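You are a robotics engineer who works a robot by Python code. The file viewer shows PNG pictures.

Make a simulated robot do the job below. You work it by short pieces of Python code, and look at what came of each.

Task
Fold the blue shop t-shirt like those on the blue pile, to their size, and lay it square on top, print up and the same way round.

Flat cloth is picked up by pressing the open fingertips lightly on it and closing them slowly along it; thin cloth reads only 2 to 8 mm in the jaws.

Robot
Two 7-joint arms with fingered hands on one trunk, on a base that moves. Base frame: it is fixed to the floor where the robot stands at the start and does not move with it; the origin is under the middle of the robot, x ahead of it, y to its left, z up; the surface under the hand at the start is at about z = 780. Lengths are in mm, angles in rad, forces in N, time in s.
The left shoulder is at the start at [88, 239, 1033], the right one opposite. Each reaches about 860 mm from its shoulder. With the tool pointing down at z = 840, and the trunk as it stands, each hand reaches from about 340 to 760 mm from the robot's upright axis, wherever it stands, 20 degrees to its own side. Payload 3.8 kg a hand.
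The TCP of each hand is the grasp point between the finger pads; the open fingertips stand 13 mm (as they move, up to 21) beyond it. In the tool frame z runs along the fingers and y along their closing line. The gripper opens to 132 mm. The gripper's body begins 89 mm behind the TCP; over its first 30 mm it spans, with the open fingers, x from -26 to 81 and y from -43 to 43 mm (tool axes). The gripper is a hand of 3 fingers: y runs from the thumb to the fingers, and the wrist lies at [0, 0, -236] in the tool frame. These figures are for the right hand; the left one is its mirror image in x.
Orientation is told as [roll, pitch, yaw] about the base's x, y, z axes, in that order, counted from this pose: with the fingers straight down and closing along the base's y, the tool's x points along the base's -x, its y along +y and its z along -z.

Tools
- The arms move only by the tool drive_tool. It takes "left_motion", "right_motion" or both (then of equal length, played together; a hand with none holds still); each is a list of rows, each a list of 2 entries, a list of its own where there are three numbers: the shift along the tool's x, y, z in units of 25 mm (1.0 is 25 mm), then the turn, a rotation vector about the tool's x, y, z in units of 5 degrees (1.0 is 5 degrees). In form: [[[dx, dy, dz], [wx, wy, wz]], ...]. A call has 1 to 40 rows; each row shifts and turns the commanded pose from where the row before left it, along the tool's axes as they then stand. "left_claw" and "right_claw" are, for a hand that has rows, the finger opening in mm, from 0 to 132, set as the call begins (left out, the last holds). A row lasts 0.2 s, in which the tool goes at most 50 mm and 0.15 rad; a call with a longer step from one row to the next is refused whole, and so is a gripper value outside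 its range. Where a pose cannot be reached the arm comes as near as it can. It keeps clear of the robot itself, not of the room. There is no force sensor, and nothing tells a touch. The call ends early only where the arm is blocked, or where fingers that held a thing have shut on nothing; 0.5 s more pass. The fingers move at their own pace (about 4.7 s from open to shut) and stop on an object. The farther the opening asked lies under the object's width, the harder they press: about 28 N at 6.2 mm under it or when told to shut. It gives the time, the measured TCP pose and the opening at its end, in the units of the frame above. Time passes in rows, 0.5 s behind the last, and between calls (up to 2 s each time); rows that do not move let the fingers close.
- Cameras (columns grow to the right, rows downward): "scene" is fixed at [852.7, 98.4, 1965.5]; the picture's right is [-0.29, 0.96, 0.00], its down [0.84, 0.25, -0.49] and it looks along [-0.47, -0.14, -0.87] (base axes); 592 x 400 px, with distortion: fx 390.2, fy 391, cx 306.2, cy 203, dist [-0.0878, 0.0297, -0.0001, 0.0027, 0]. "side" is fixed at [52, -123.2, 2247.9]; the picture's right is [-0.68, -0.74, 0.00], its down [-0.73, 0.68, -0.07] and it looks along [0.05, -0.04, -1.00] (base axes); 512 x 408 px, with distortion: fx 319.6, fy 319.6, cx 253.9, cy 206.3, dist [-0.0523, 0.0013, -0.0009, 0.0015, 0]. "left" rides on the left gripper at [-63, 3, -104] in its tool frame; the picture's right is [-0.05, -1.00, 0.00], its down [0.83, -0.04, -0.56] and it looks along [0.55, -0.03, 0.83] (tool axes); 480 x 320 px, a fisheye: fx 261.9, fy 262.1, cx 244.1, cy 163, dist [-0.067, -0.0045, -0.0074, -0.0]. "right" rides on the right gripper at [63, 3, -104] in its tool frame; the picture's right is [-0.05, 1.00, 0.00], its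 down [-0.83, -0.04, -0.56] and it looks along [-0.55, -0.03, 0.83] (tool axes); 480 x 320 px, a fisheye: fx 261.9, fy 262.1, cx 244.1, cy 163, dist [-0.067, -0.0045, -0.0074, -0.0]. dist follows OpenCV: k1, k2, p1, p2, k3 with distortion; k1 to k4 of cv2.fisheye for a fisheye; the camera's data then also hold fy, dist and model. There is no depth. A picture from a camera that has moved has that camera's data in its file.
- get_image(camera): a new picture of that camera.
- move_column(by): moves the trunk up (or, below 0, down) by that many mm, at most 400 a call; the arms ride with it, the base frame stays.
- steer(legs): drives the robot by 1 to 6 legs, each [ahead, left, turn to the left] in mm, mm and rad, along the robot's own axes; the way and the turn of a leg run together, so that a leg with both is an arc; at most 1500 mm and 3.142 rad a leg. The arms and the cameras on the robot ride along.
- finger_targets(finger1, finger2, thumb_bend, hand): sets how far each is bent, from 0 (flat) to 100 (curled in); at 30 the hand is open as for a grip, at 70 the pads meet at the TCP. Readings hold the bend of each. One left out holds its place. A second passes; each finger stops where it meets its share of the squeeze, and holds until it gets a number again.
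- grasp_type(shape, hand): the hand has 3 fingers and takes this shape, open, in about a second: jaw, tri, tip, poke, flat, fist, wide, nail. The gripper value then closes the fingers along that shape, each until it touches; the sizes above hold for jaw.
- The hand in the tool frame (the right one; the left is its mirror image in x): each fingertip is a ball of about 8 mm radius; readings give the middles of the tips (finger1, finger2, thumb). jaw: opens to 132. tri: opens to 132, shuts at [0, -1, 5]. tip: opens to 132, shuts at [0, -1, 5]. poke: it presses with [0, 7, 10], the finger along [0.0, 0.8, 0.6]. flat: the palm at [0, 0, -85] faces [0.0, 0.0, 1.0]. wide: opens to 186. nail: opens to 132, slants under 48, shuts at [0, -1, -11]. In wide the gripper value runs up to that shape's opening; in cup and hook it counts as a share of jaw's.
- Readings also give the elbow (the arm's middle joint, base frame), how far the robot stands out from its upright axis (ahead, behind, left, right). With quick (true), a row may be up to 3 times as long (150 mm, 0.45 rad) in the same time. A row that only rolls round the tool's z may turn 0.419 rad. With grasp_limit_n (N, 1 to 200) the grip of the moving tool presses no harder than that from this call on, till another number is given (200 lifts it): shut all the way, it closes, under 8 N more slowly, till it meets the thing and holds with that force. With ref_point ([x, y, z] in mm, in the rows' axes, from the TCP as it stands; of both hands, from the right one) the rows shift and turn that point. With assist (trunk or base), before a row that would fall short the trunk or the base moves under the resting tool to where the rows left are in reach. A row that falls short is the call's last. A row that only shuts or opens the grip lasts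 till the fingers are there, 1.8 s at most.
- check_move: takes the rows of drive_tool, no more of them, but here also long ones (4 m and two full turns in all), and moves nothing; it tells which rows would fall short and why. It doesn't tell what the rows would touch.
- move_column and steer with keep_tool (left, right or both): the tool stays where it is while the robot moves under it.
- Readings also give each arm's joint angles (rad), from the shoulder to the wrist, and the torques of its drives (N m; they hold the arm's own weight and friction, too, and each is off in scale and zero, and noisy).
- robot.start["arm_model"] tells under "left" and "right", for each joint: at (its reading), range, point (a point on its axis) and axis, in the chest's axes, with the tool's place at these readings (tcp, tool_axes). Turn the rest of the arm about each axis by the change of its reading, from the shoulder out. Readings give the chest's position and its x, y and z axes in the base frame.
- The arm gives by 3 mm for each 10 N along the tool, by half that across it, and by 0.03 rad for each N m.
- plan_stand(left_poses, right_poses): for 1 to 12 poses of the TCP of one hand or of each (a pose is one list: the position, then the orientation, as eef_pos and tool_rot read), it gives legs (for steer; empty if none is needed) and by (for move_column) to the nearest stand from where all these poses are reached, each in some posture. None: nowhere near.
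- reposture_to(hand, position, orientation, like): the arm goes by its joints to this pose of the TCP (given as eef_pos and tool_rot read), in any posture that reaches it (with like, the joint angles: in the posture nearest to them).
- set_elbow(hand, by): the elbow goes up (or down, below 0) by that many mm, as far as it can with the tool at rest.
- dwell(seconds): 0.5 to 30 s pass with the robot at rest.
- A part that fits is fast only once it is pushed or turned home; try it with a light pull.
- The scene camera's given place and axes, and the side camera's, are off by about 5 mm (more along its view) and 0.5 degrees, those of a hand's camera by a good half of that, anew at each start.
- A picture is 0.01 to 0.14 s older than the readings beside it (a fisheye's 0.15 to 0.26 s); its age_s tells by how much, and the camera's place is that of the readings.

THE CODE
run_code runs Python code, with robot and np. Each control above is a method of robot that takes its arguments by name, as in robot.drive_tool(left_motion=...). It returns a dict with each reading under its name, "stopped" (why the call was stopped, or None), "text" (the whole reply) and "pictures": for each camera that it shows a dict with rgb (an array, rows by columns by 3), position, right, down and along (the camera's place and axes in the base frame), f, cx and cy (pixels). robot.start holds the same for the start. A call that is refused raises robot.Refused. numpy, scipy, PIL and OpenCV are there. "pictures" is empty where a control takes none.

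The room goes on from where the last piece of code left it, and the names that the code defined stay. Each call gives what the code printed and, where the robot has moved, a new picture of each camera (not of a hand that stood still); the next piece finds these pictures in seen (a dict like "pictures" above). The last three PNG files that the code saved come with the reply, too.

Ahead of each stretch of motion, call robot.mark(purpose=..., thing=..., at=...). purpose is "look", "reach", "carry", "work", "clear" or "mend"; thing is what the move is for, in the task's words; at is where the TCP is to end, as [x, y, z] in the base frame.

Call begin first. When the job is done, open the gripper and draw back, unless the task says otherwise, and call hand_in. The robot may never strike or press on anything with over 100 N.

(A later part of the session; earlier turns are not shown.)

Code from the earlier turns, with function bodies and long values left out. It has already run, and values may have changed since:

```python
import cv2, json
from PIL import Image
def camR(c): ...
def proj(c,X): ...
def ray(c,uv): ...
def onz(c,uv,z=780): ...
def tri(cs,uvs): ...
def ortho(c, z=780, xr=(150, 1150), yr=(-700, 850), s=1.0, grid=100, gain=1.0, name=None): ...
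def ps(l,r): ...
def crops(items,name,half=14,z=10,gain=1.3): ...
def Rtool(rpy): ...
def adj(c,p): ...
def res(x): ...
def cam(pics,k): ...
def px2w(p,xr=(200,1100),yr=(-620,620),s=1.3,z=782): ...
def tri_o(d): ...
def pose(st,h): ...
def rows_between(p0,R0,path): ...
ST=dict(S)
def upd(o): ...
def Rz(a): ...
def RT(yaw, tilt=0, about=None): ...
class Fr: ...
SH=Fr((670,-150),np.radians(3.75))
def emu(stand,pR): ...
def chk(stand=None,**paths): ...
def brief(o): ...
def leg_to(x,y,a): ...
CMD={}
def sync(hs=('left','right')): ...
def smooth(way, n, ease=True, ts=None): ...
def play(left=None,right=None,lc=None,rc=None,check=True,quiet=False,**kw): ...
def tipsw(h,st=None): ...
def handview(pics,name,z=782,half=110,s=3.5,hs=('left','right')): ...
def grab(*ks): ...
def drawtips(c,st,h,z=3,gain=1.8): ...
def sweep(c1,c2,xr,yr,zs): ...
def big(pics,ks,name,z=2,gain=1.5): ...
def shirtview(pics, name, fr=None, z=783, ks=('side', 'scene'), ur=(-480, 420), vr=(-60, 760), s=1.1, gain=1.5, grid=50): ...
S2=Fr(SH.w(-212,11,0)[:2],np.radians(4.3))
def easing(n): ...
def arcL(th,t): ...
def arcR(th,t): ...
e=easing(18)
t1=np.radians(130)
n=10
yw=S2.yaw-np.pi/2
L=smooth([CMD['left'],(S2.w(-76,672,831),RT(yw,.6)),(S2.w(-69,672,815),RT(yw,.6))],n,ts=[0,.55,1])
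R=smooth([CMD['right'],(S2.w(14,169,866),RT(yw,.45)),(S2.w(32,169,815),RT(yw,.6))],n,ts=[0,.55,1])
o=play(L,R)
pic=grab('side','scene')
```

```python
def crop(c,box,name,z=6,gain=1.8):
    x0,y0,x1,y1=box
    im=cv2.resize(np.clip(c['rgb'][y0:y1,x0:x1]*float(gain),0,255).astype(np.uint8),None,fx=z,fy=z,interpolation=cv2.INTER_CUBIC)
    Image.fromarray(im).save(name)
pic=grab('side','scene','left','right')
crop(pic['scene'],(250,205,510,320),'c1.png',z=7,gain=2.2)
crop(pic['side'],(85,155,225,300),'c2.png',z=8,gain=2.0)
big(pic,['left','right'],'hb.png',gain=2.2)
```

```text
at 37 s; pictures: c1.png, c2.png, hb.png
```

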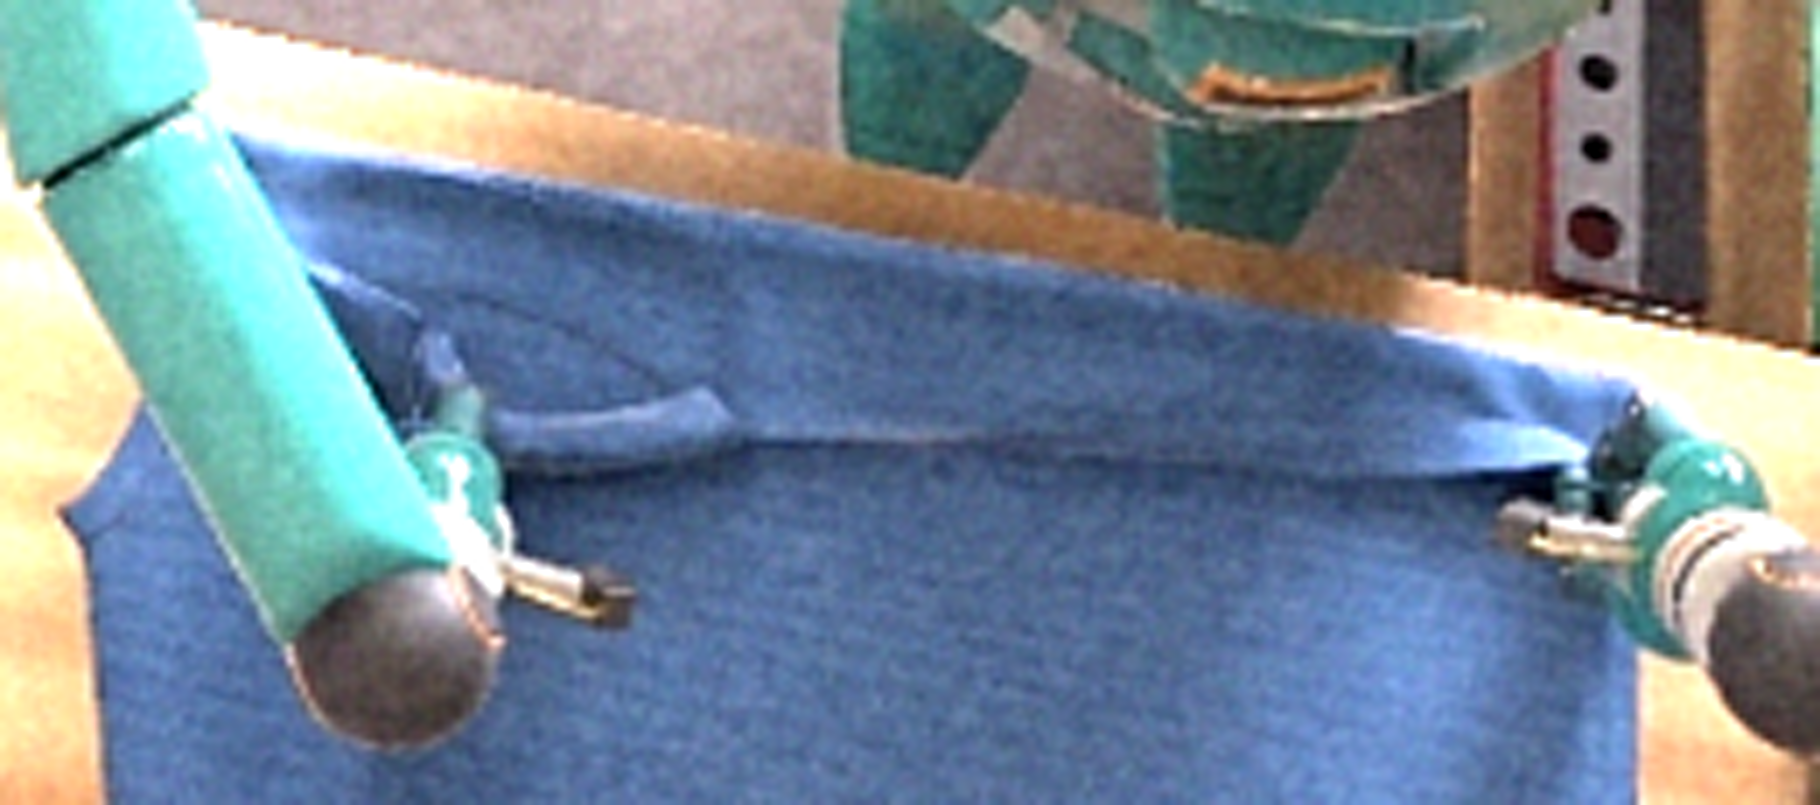

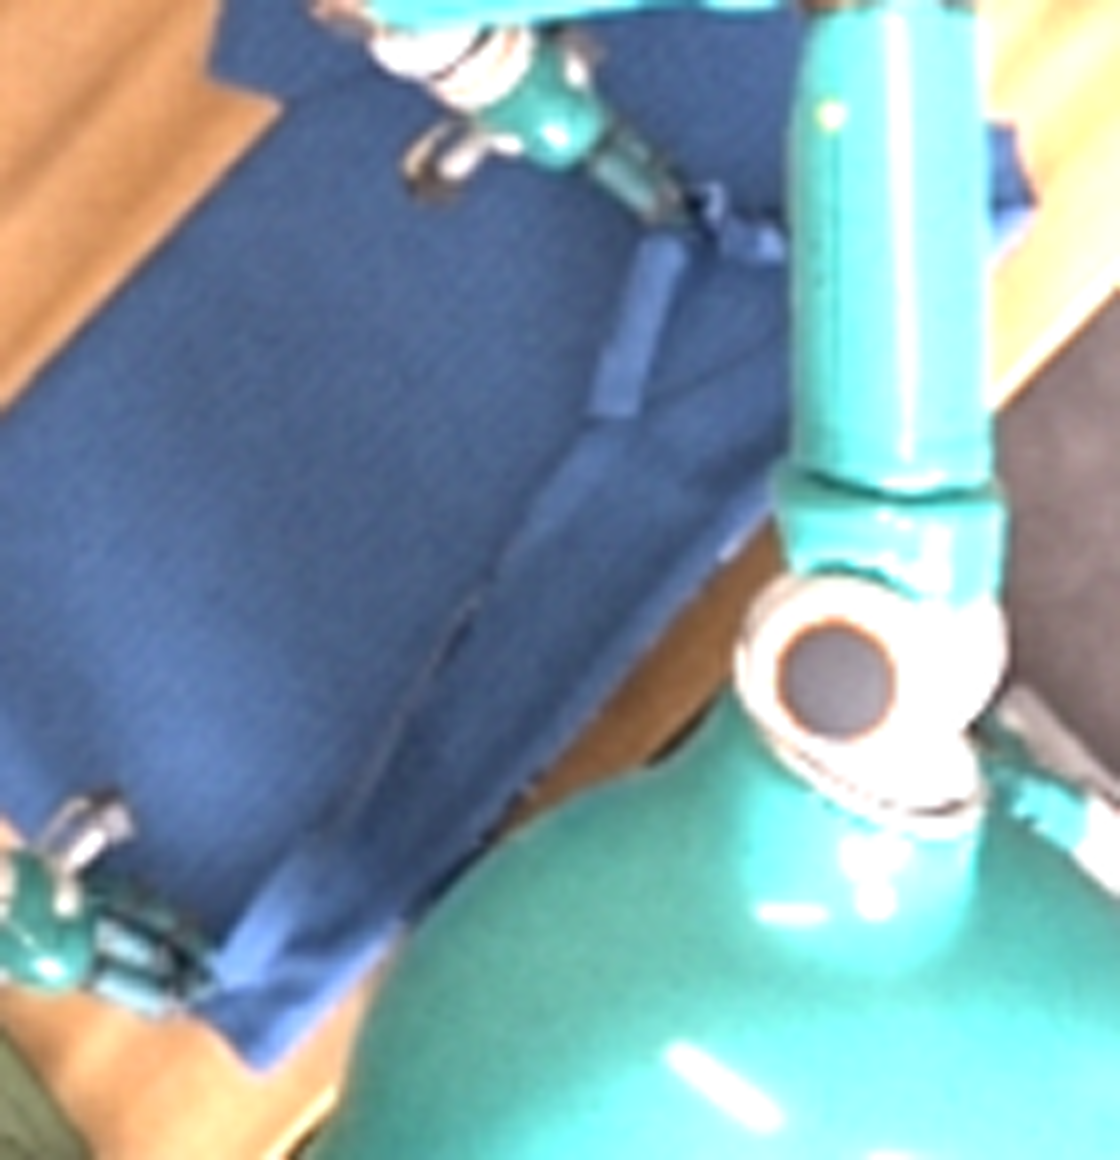

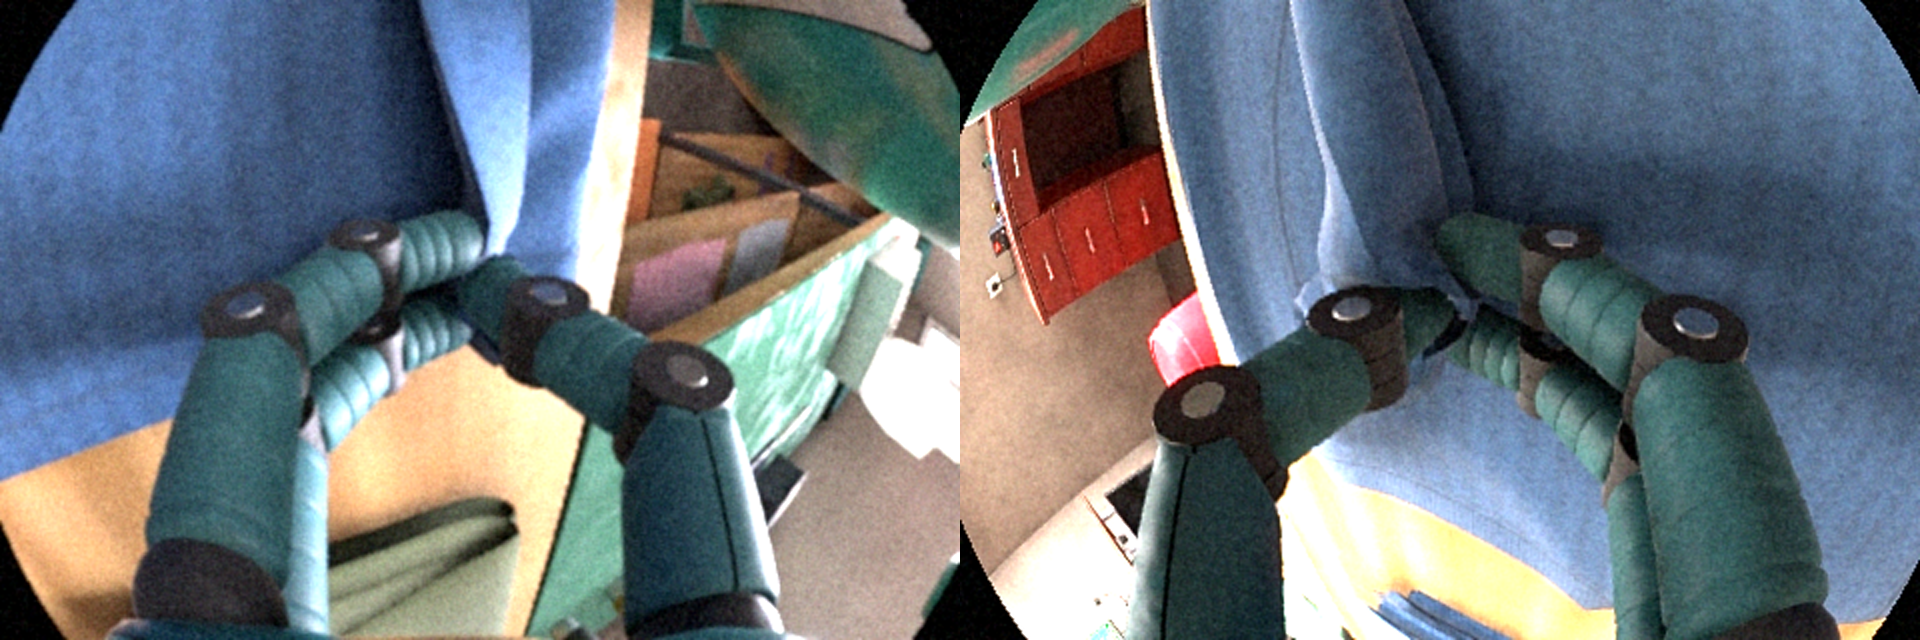

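```python
o=play(None,smooth([CMD['right'],(S2.w(5,167,816),RT(yw,.6))],5),quiet=True)
pic=grab('side','scene'); shirtview(pic,'sv.png',fr=S2,ur=(-200,300),z=786,gain=1.8)
```

```text
right meas-cmd [ 0.  -0.3  0.5] [-0.002 -0.003 -0.003]
at 41 s; pictures: scene, right, side, sv.png
```

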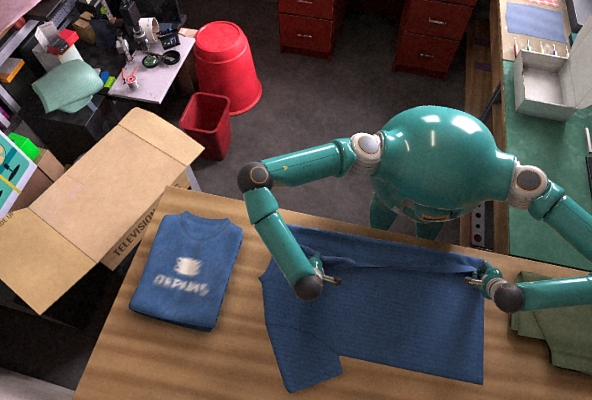

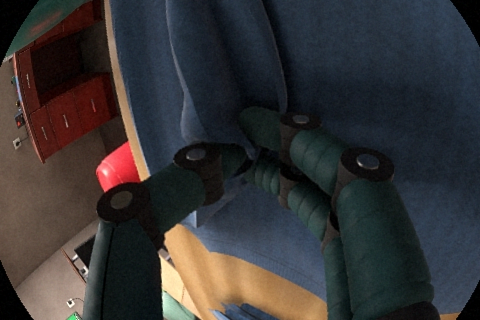

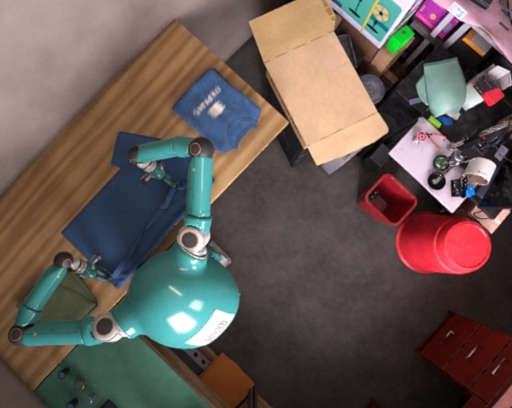

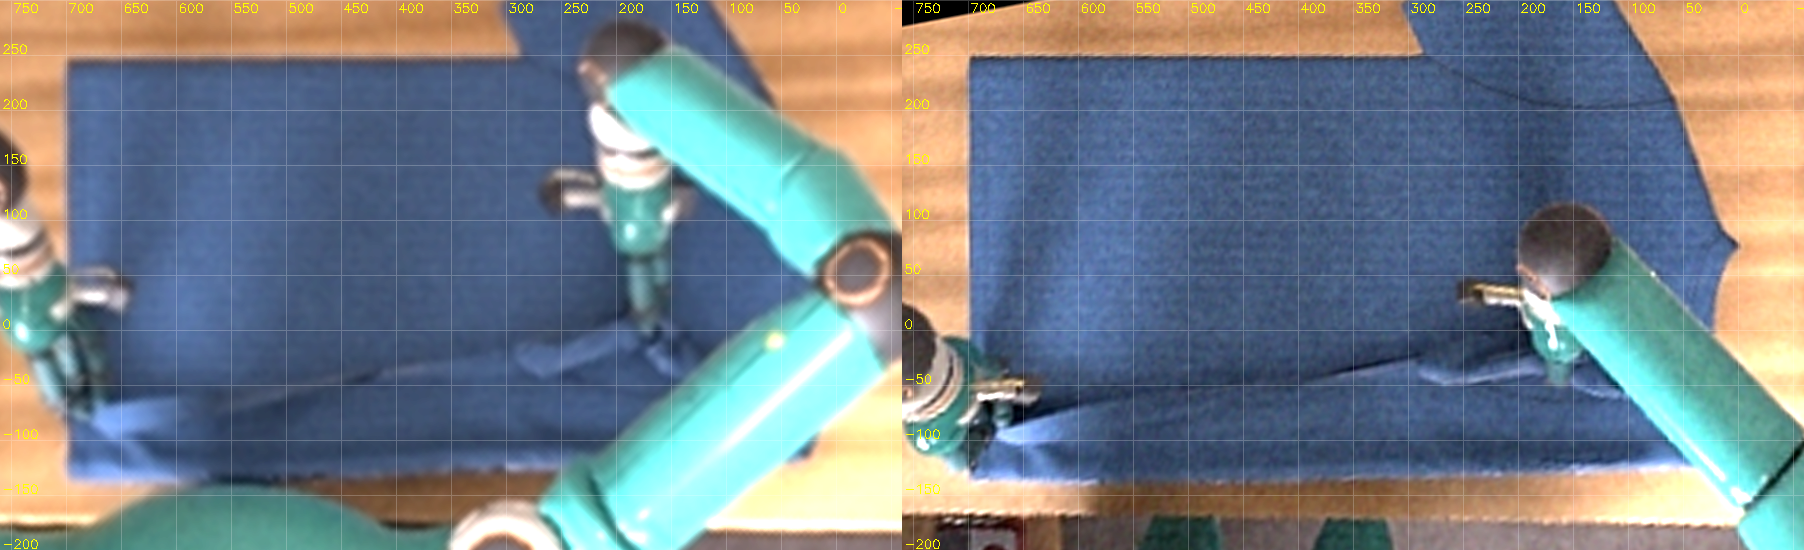

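```python
robot.mark(purpose='mend',thing='blue t-shirt (reset near fold at the shoulder)',at=S2.w(22,165,815).tolist())
o=play(None,smooth([CMD['right'],(S2.w(-55,166,900),RT(yw,.55)),(S2.w(-146,165,943),RT(yw,.5))],10))
pic=grab('side','scene'); shirtview(pic,'sv.png',fr=S2,ur=(-200,300),z=786,gain=1.8)
```

```text
right meas-cmd [ 0.3  0.1 -0.5] [-0.     0.001  0.002]
stopped: None t 43.1 base [72.5, 292.7, 0.073] chest [118.5, 297.3, 1042.7]
left [338.0, 512.1, 814.9] [-0.602, -0.005, -1.494] open 0.0 tips [[-12.6, 7.5, 3.9], [11.9, 8.8, 6.5], [-0.5, -3.0, 4.2]] 
   q [1.894, 1.358, -1.459, 2.234, -1.014, 1.517, -1.916] tau [14.9, 2.2, 3.99, -0.61, 0.31, 0.22, -0.06] elbow [349.0, 786.9, 1079.1]
right [300.1, 0.8, 942.5] [-0.501, 0.0, -1.494] open 0.0 tips [[12.4, 3.8, 4.4], [-11.4, 4.3, 4.7], [1.1, -7.4, 4.3]] 
   q [2.402, 1.979, -1.574, 2.484, 2.388, -1.843, 1.054] tau [6.14, -1.95, 3.58, -1.58, 0.63, -0.2, -0.2] elbow [246.0, -237.9, 1137.1]
at 43 s; pictures: scene, right, side, sv.png
```

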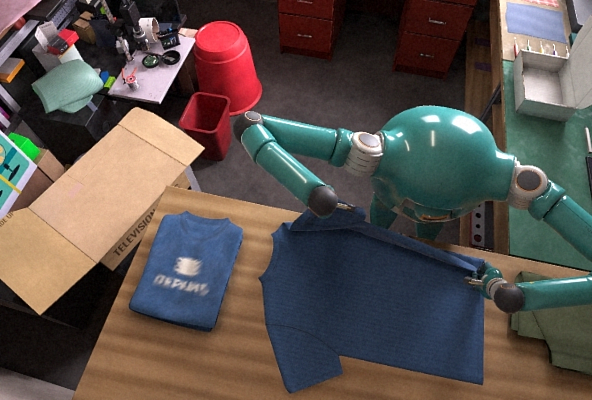

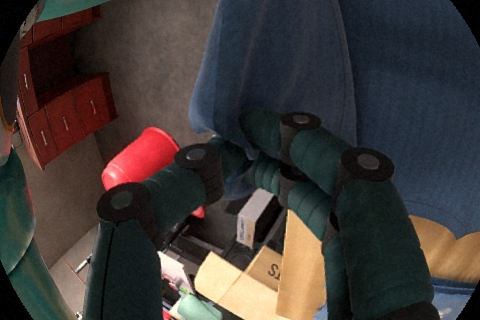

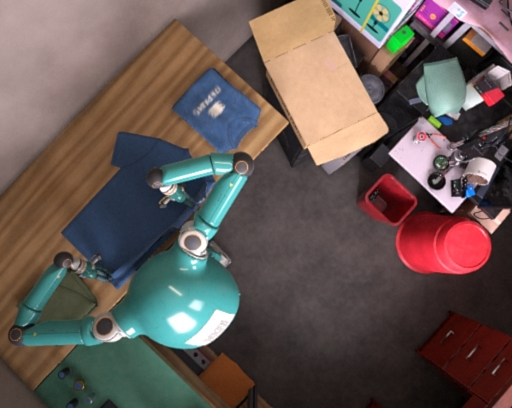

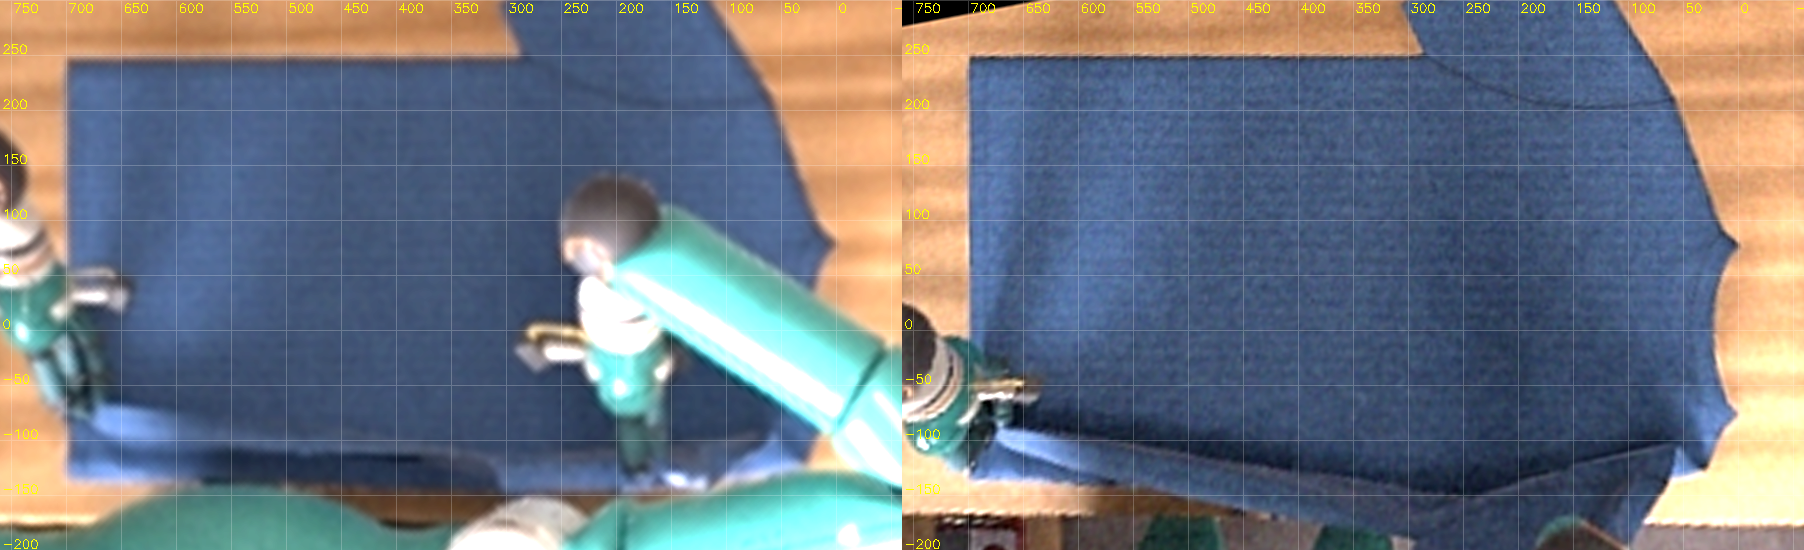

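```python
o=play(None,smooth([CMD['right'],(S2.w(-100,166,905),RT(yw,.55)),(S2.w(-35,167,845),RT(yw,.6)),(S2.w(14,168,815),RT(yw,.6))],14),quiet=True)
pic=grab('side','scene'); shirtview(pic,'sv.png',fr=S2,ur=(-200,300),z=786,gain=1.8)
```

```text
right meas-cmd [ 0.  -0.1  0.1] [-0.002 -0.003  0.002]
at 48 s; pictures: scene, right, side, sv.png
```

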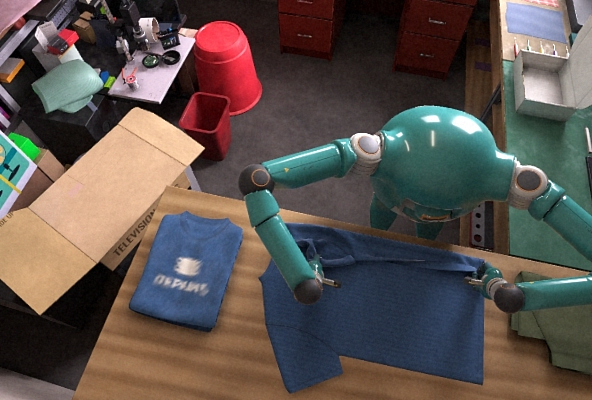

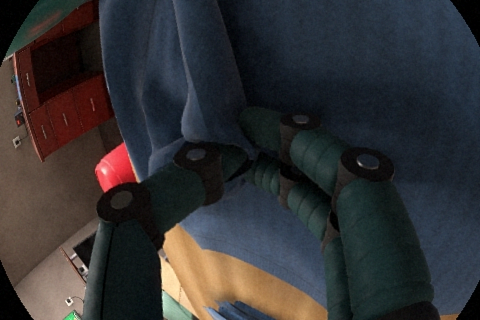

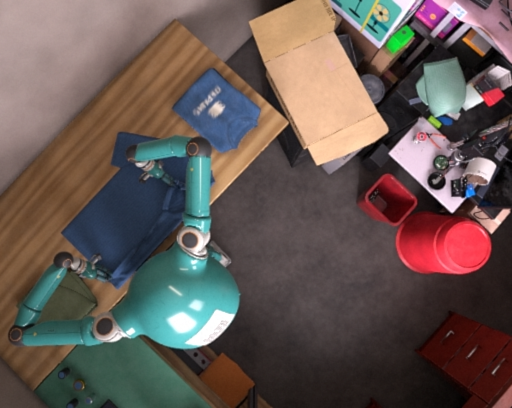

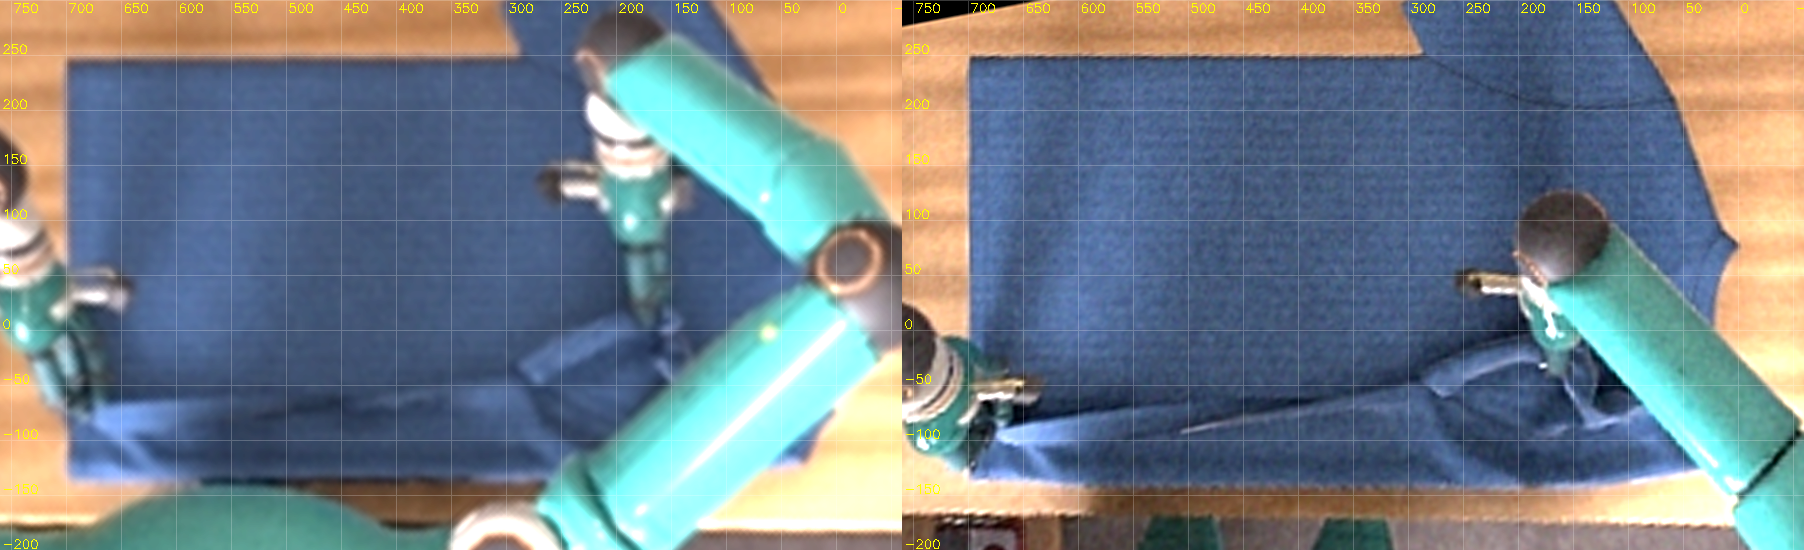

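```python
robot.mark(purpose='work',thing='blue t-shirt (draw the near flap smooth)',at=S2.w(33,164,815).tolist())
o=play(None,smooth([CMD['right'],(S2.w(33,164,816),RT(yw,.6))],5),quiet=True)
pic=grab('side','scene'); shirtview(pic,'sv.png',fr=S2,ur=(-200,300),z=786,gain=1.8)
crop(pic['scene'],(250,205,510,320),'c1.png',z=7,gain=2.2)
```

```text
right meas-cmd [-0.6  0.2  0.1] [ 0.    -0.003  0.002]
at 50 s; pictures: scene, right, side, sv.png, c1.png
```

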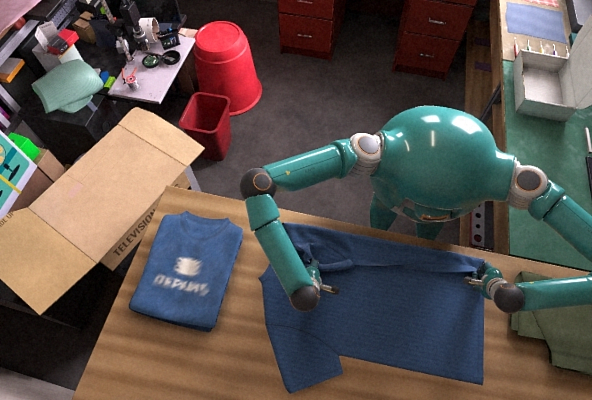

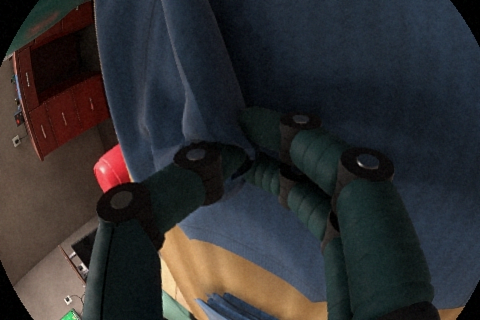

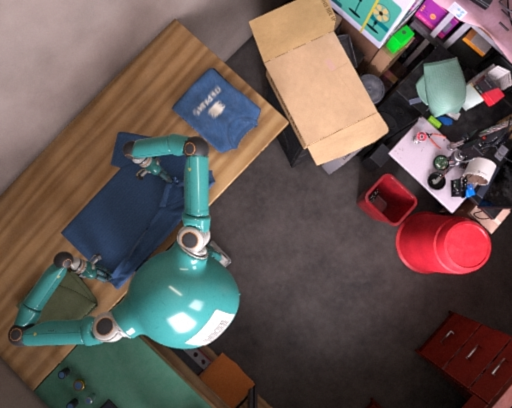

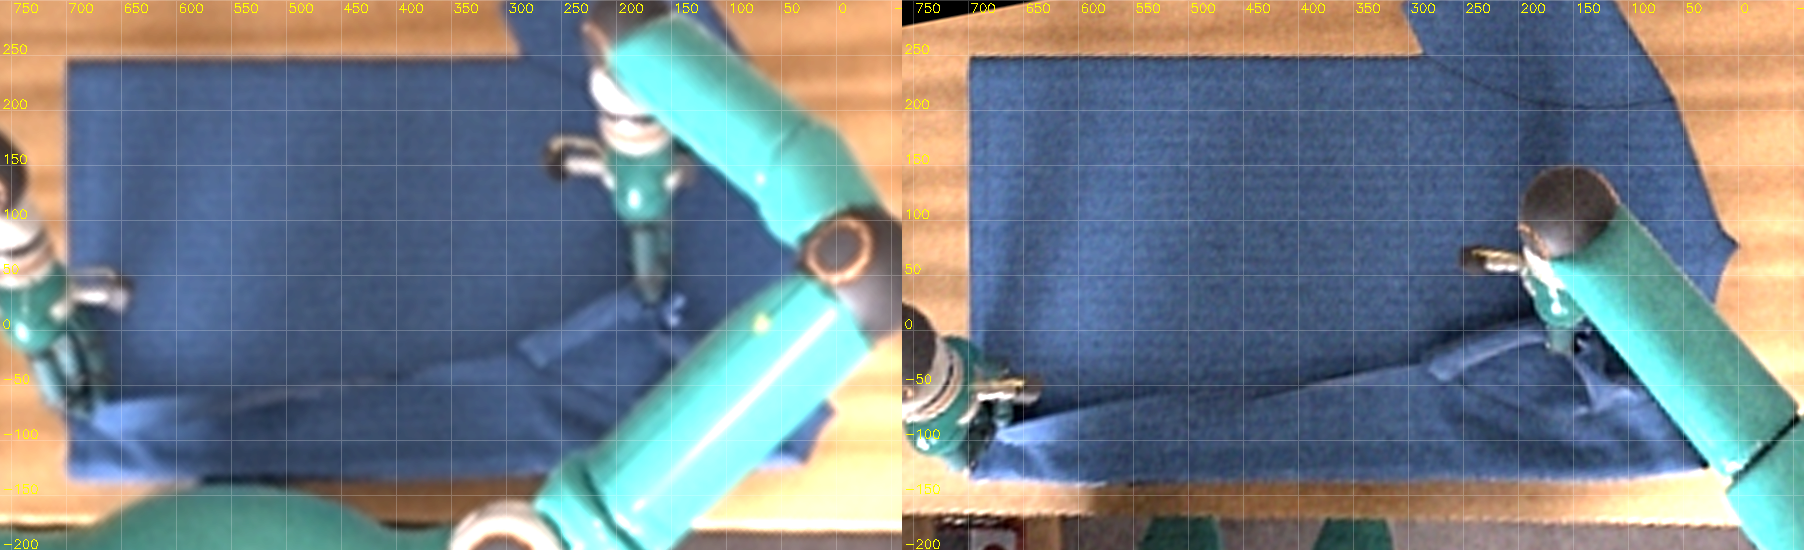

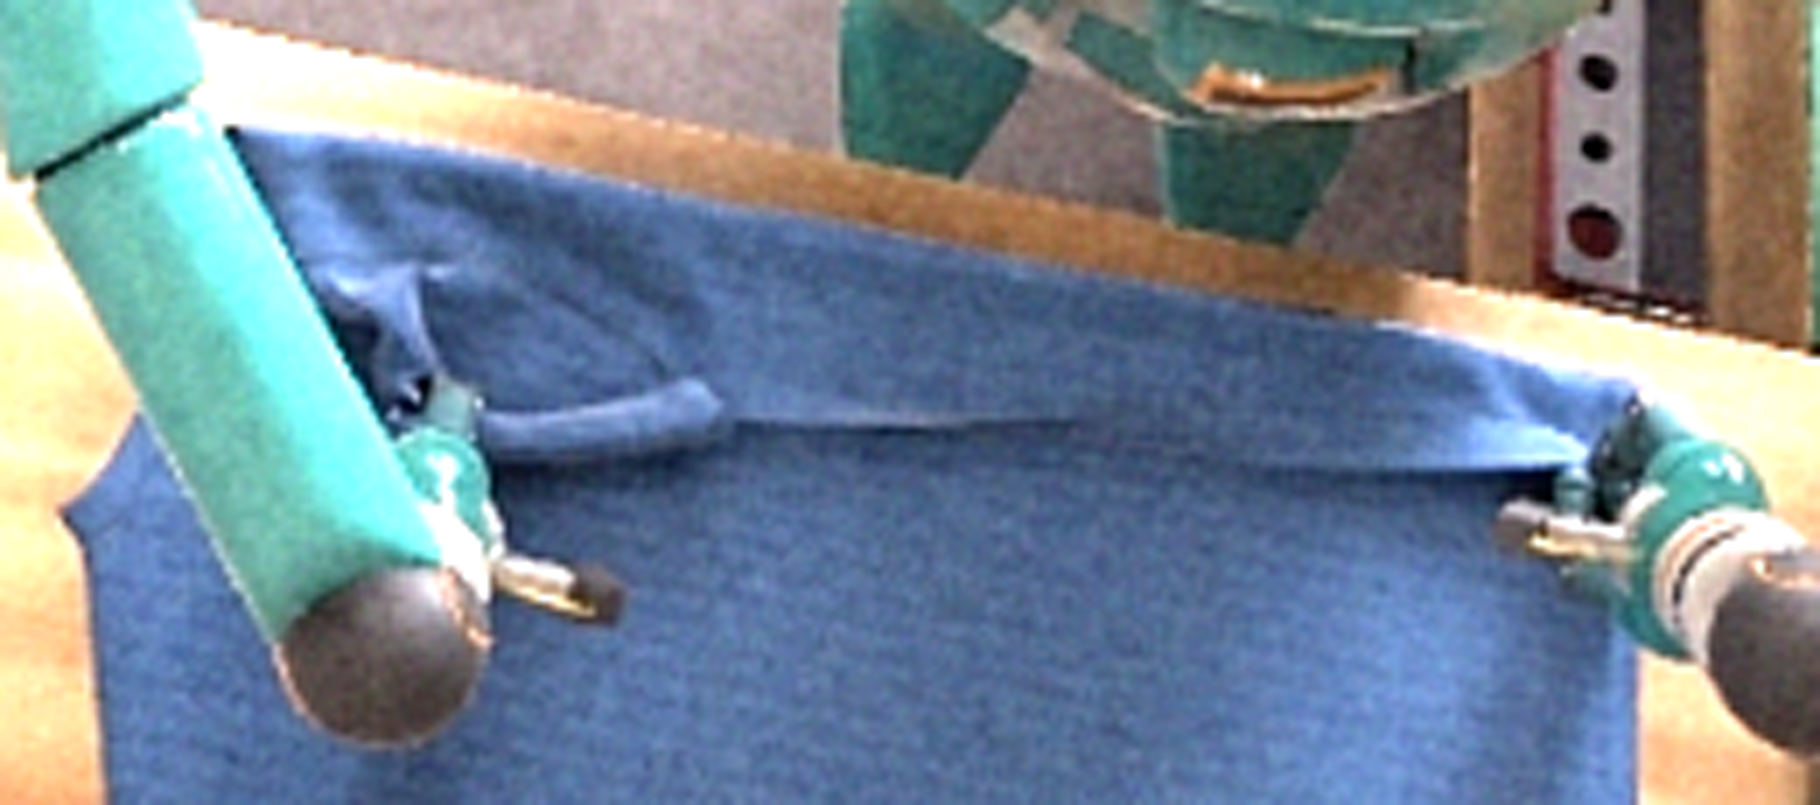

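```python
robot.mark(purpose='clear',thing='blue t-shirt (near flap)',at=S2.w(130,166,850).tolist())
L=smooth([CMD['left'],(S2.w(-66,672,821),RT(yw,.6))],4)+smooth([(S2.w(-66,672,821),RT(yw,.6)),(S2.w(-10,672,825),RT(yw,.55)),(S2.w(50,674,850),RT(yw,.4))],9)
R=smooth([CMD['right'],(S2.w(36,164,822),RT(yw,.6))],4)+smooth([(S2.w(36,164,822),RT(yw,.6)),(S2.w(95,165,826),RT(yw,.55)),(S2.w(155,166,850),RT(yw,.4))],9)
o=play(L,R,lc=26,rc=26)
pic=grab('side','scene','left','right'); shirtview(pic,'sv.png',fr=S2,ur=(-200,400),z=786,gain=1.8)
crop(pic['scene'],(250,205,510,320),'c1.png',z=7,gain=2.2)
```

```text
left meas-cmd [-0.7  0.2 -0.1] [ 0.002  0.003 -0.002]
right meas-cmd [-0.3  0.   0.5] [ 0.004  0.005 -0.001]
stopped: None t 53.6 base [72.5, 292.7, 0.073] chest [118.6, 297.3, 1042.2]
left [456.4, 523.2, 849.9] [-0.403, 0.002, -1.498] open 27.6 tips [[-12.0, 21.2, 5.1], [12.0, 21.3, 4.7], [0.1, -23.1, 3.7]] 
   q [2.002, 1.288, -1.398, 1.934, -1.086, 1.651, -2.056] tau [17.96, 1.93, 4.86, -1.57, 0.22, 0.08, -0.07] elbow [369.1, 767.0, 1096.0]
right [599.6, 24.3, 850.5] [-0.405, 0.004, -1.497] open 27.3 tips [[12.3, 20.2, 4.2], [-12.1, 20.3, 5.3], [0.0, -21.9, 4.1]] 
   q [2.197, 1.258, -1.78, 1.405, 2.094, -1.688, 0.531] tau [22.01, 3.07, 4.12, -1.34, 0.24, -0.09, -0.15] elbow [438.0, -116.1, 1127.0]
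at 54 s; pictures: scene, right, left, side, sv.png, c1.png
```

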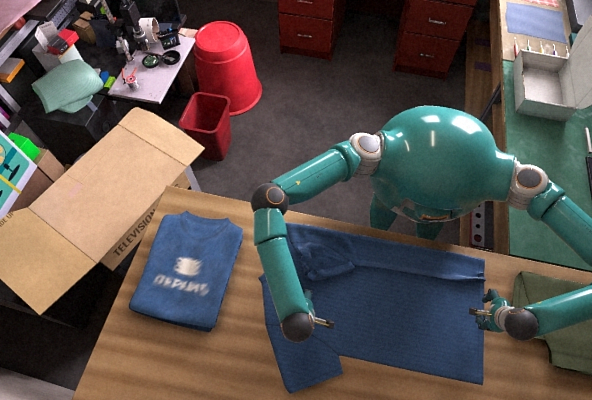

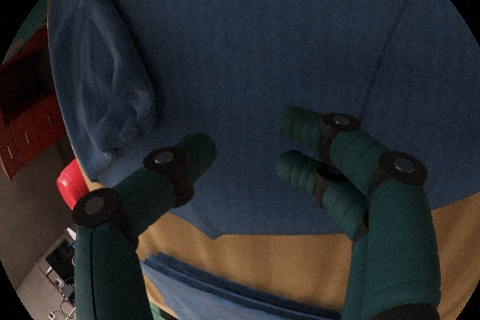

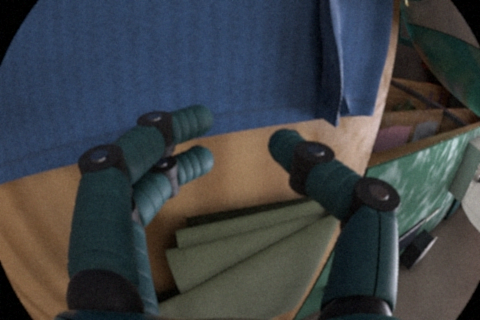

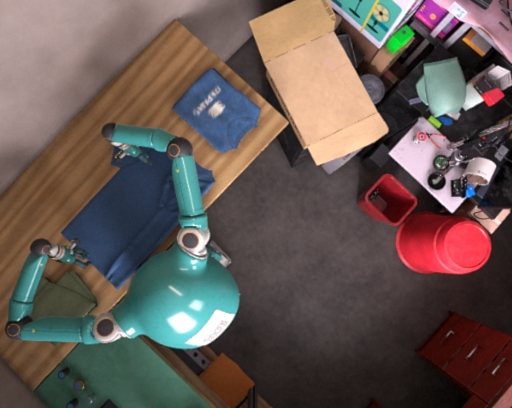

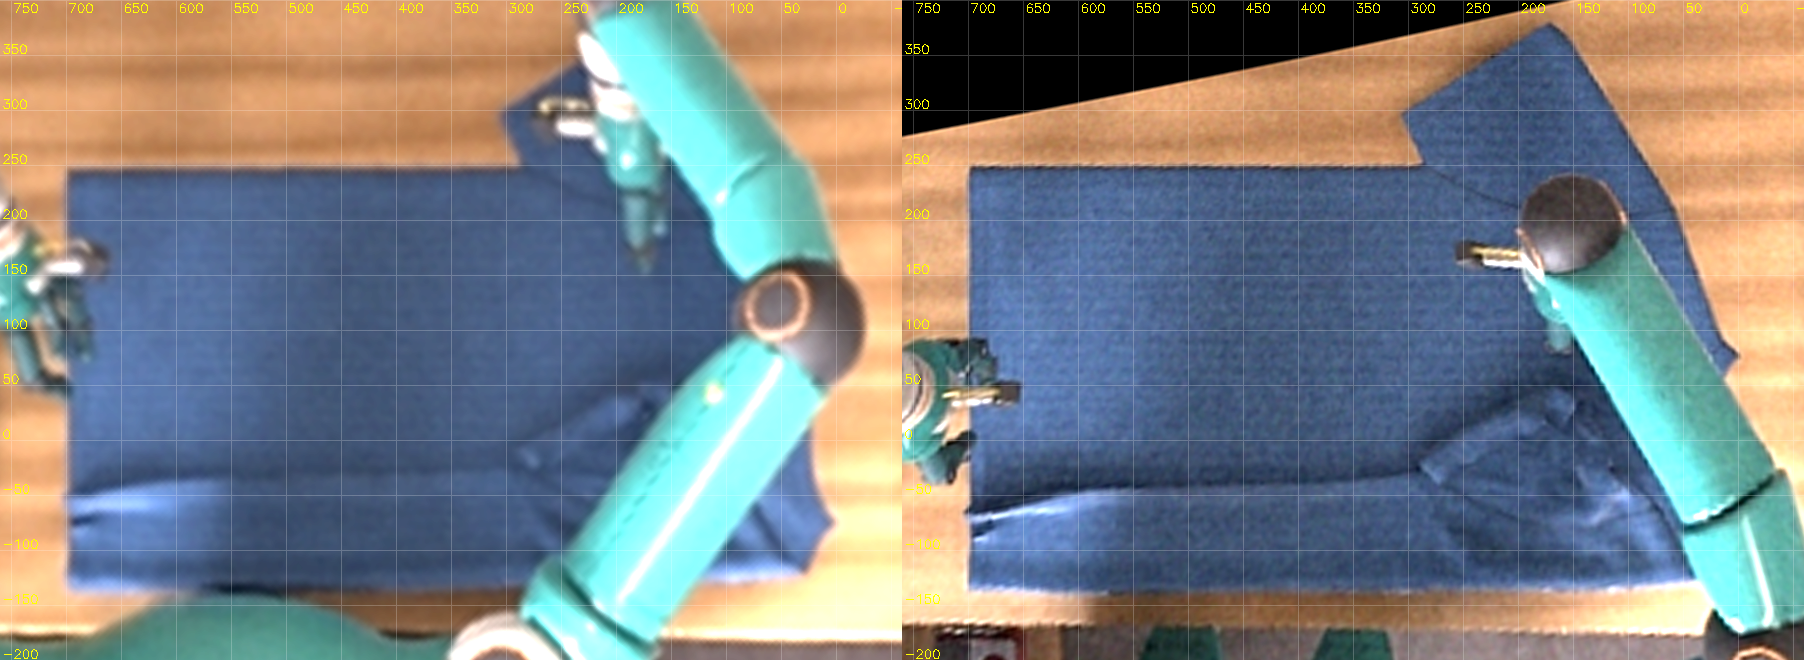

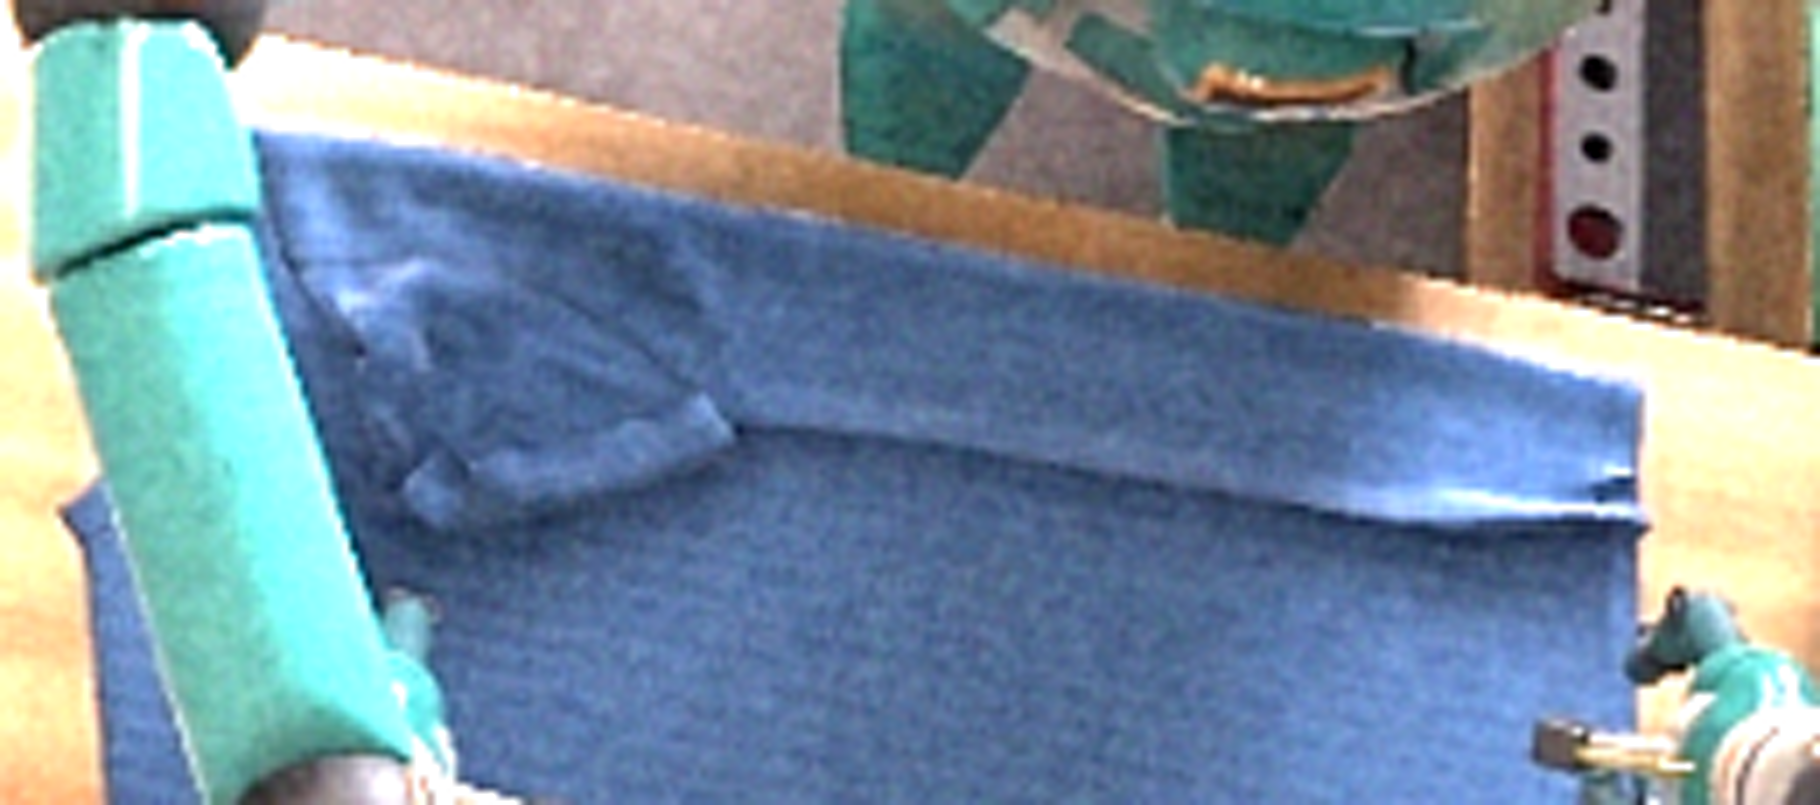

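```python
crop(pic['right'],(30,0,250,240),'c1.png',z=5,gain=2.8)
crop(pic['left'],(260,0,440,160),'c2.png',z=5,gain=2.2)
```

```text
at 54 s; pictures: c1.png, c2.png
```

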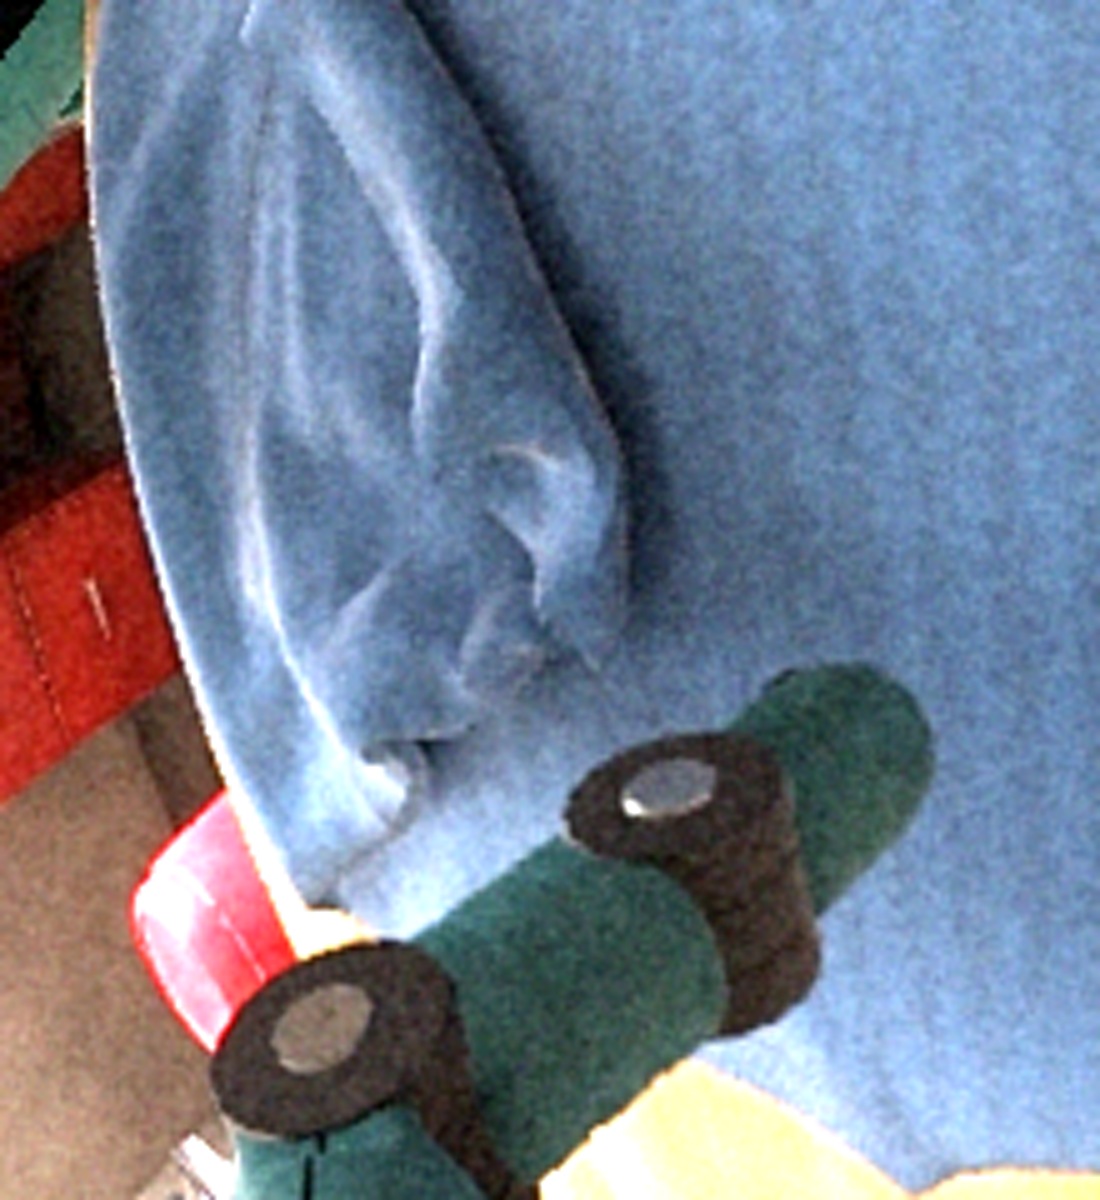

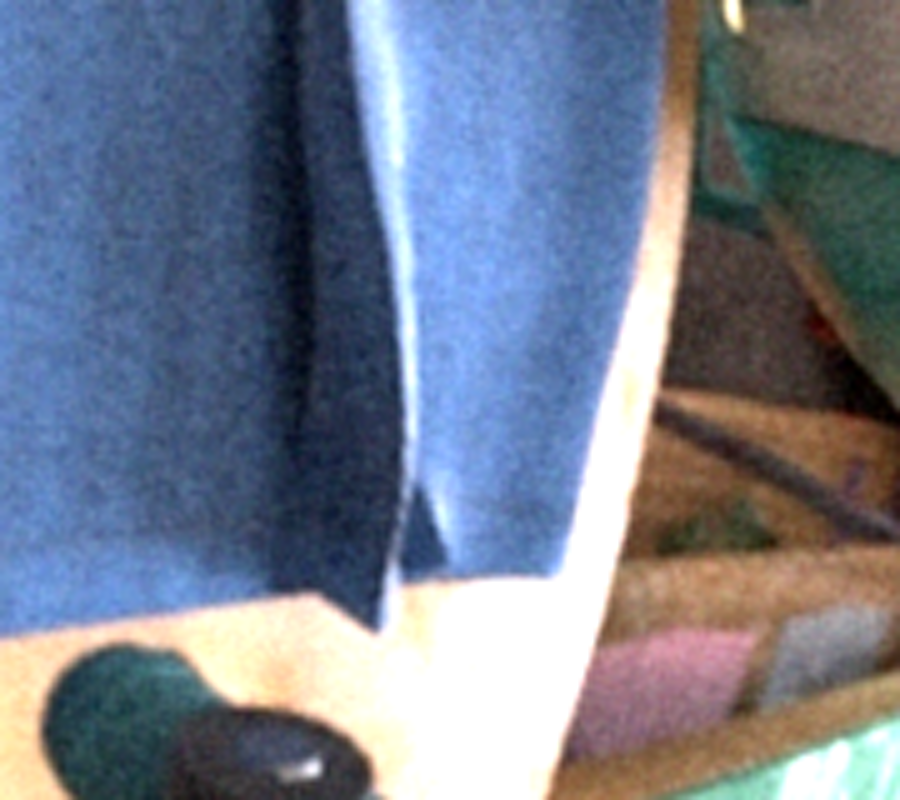

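```python
gL=S2.w(241,676,793.5); gR=S2.w(346,173,793)
robot.mark(purpose='reach',thing='blue t-shirt (far hem corner and far sleeve)',at=gR.tolist())
n=16; ts=[0,.55,.78,1]
L=smooth([CMD['left'],(S2.w(205,676,838),RT(yw,.08)),(gL+[0,0,15],RT(yw)),(gL,RT(yw))],n,ts=ts)
R=smooth([CMD['right'],(S2.w(310,172,838),RT(yw,.06)),(gR+[0,0,15],RT(yw)),(gR,RT(yw))],n,ts=ts)
o=play(L,R,lc=40,rc=40)
pic=grab('left','right'); handview(pic,'hv.png',z=783)
```

```text
left meas-cmd [-0.9  0.3  3.1] [-0.     0.003 -0.   ]
right meas-cmd [-0.6  0.   1.8] [-0.     0.002 -0.003]
stopped: None t 57.0 base [72.5, 292.7, 0.073] chest [117.7, 297.1, 1042.6]
left [646.5, 539.6, 796.6] [-0.003, 0.0, -1.496] open 40.9 tips [[-11.7, 28.3, 4.4], [11.6, 28.0, 4.9], [-0.2, -29.3, 4.0]] 
   q [1.969, 1.075, -1.435, 1.47, -1.468, 1.436, -2.314] tau [18.15, 1.77, 3.72, -1.76, 0.02, -0.11, -0.09] elbow [413.2, 720.2, 1070.1]
right [789.2, 45.6, 794.8] [-0.002, 0.0, -1.499] open 40.2 tips [[11.9, 28.3, 5.4], [-12.0, 28.0, 5.0], [0.2, -28.5, 3.6]] 
   q [2.047, 0.84, -1.691, 0.623, 1.925, -1.428, 0.195] tau [24.65, 4.25, 2.67, -1.15, 0.1, 0.28, -0.19] elbow [497.1, -6.0, 1063.9]
at 57 s; pictures: scene, right, left, side, hv.png
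```

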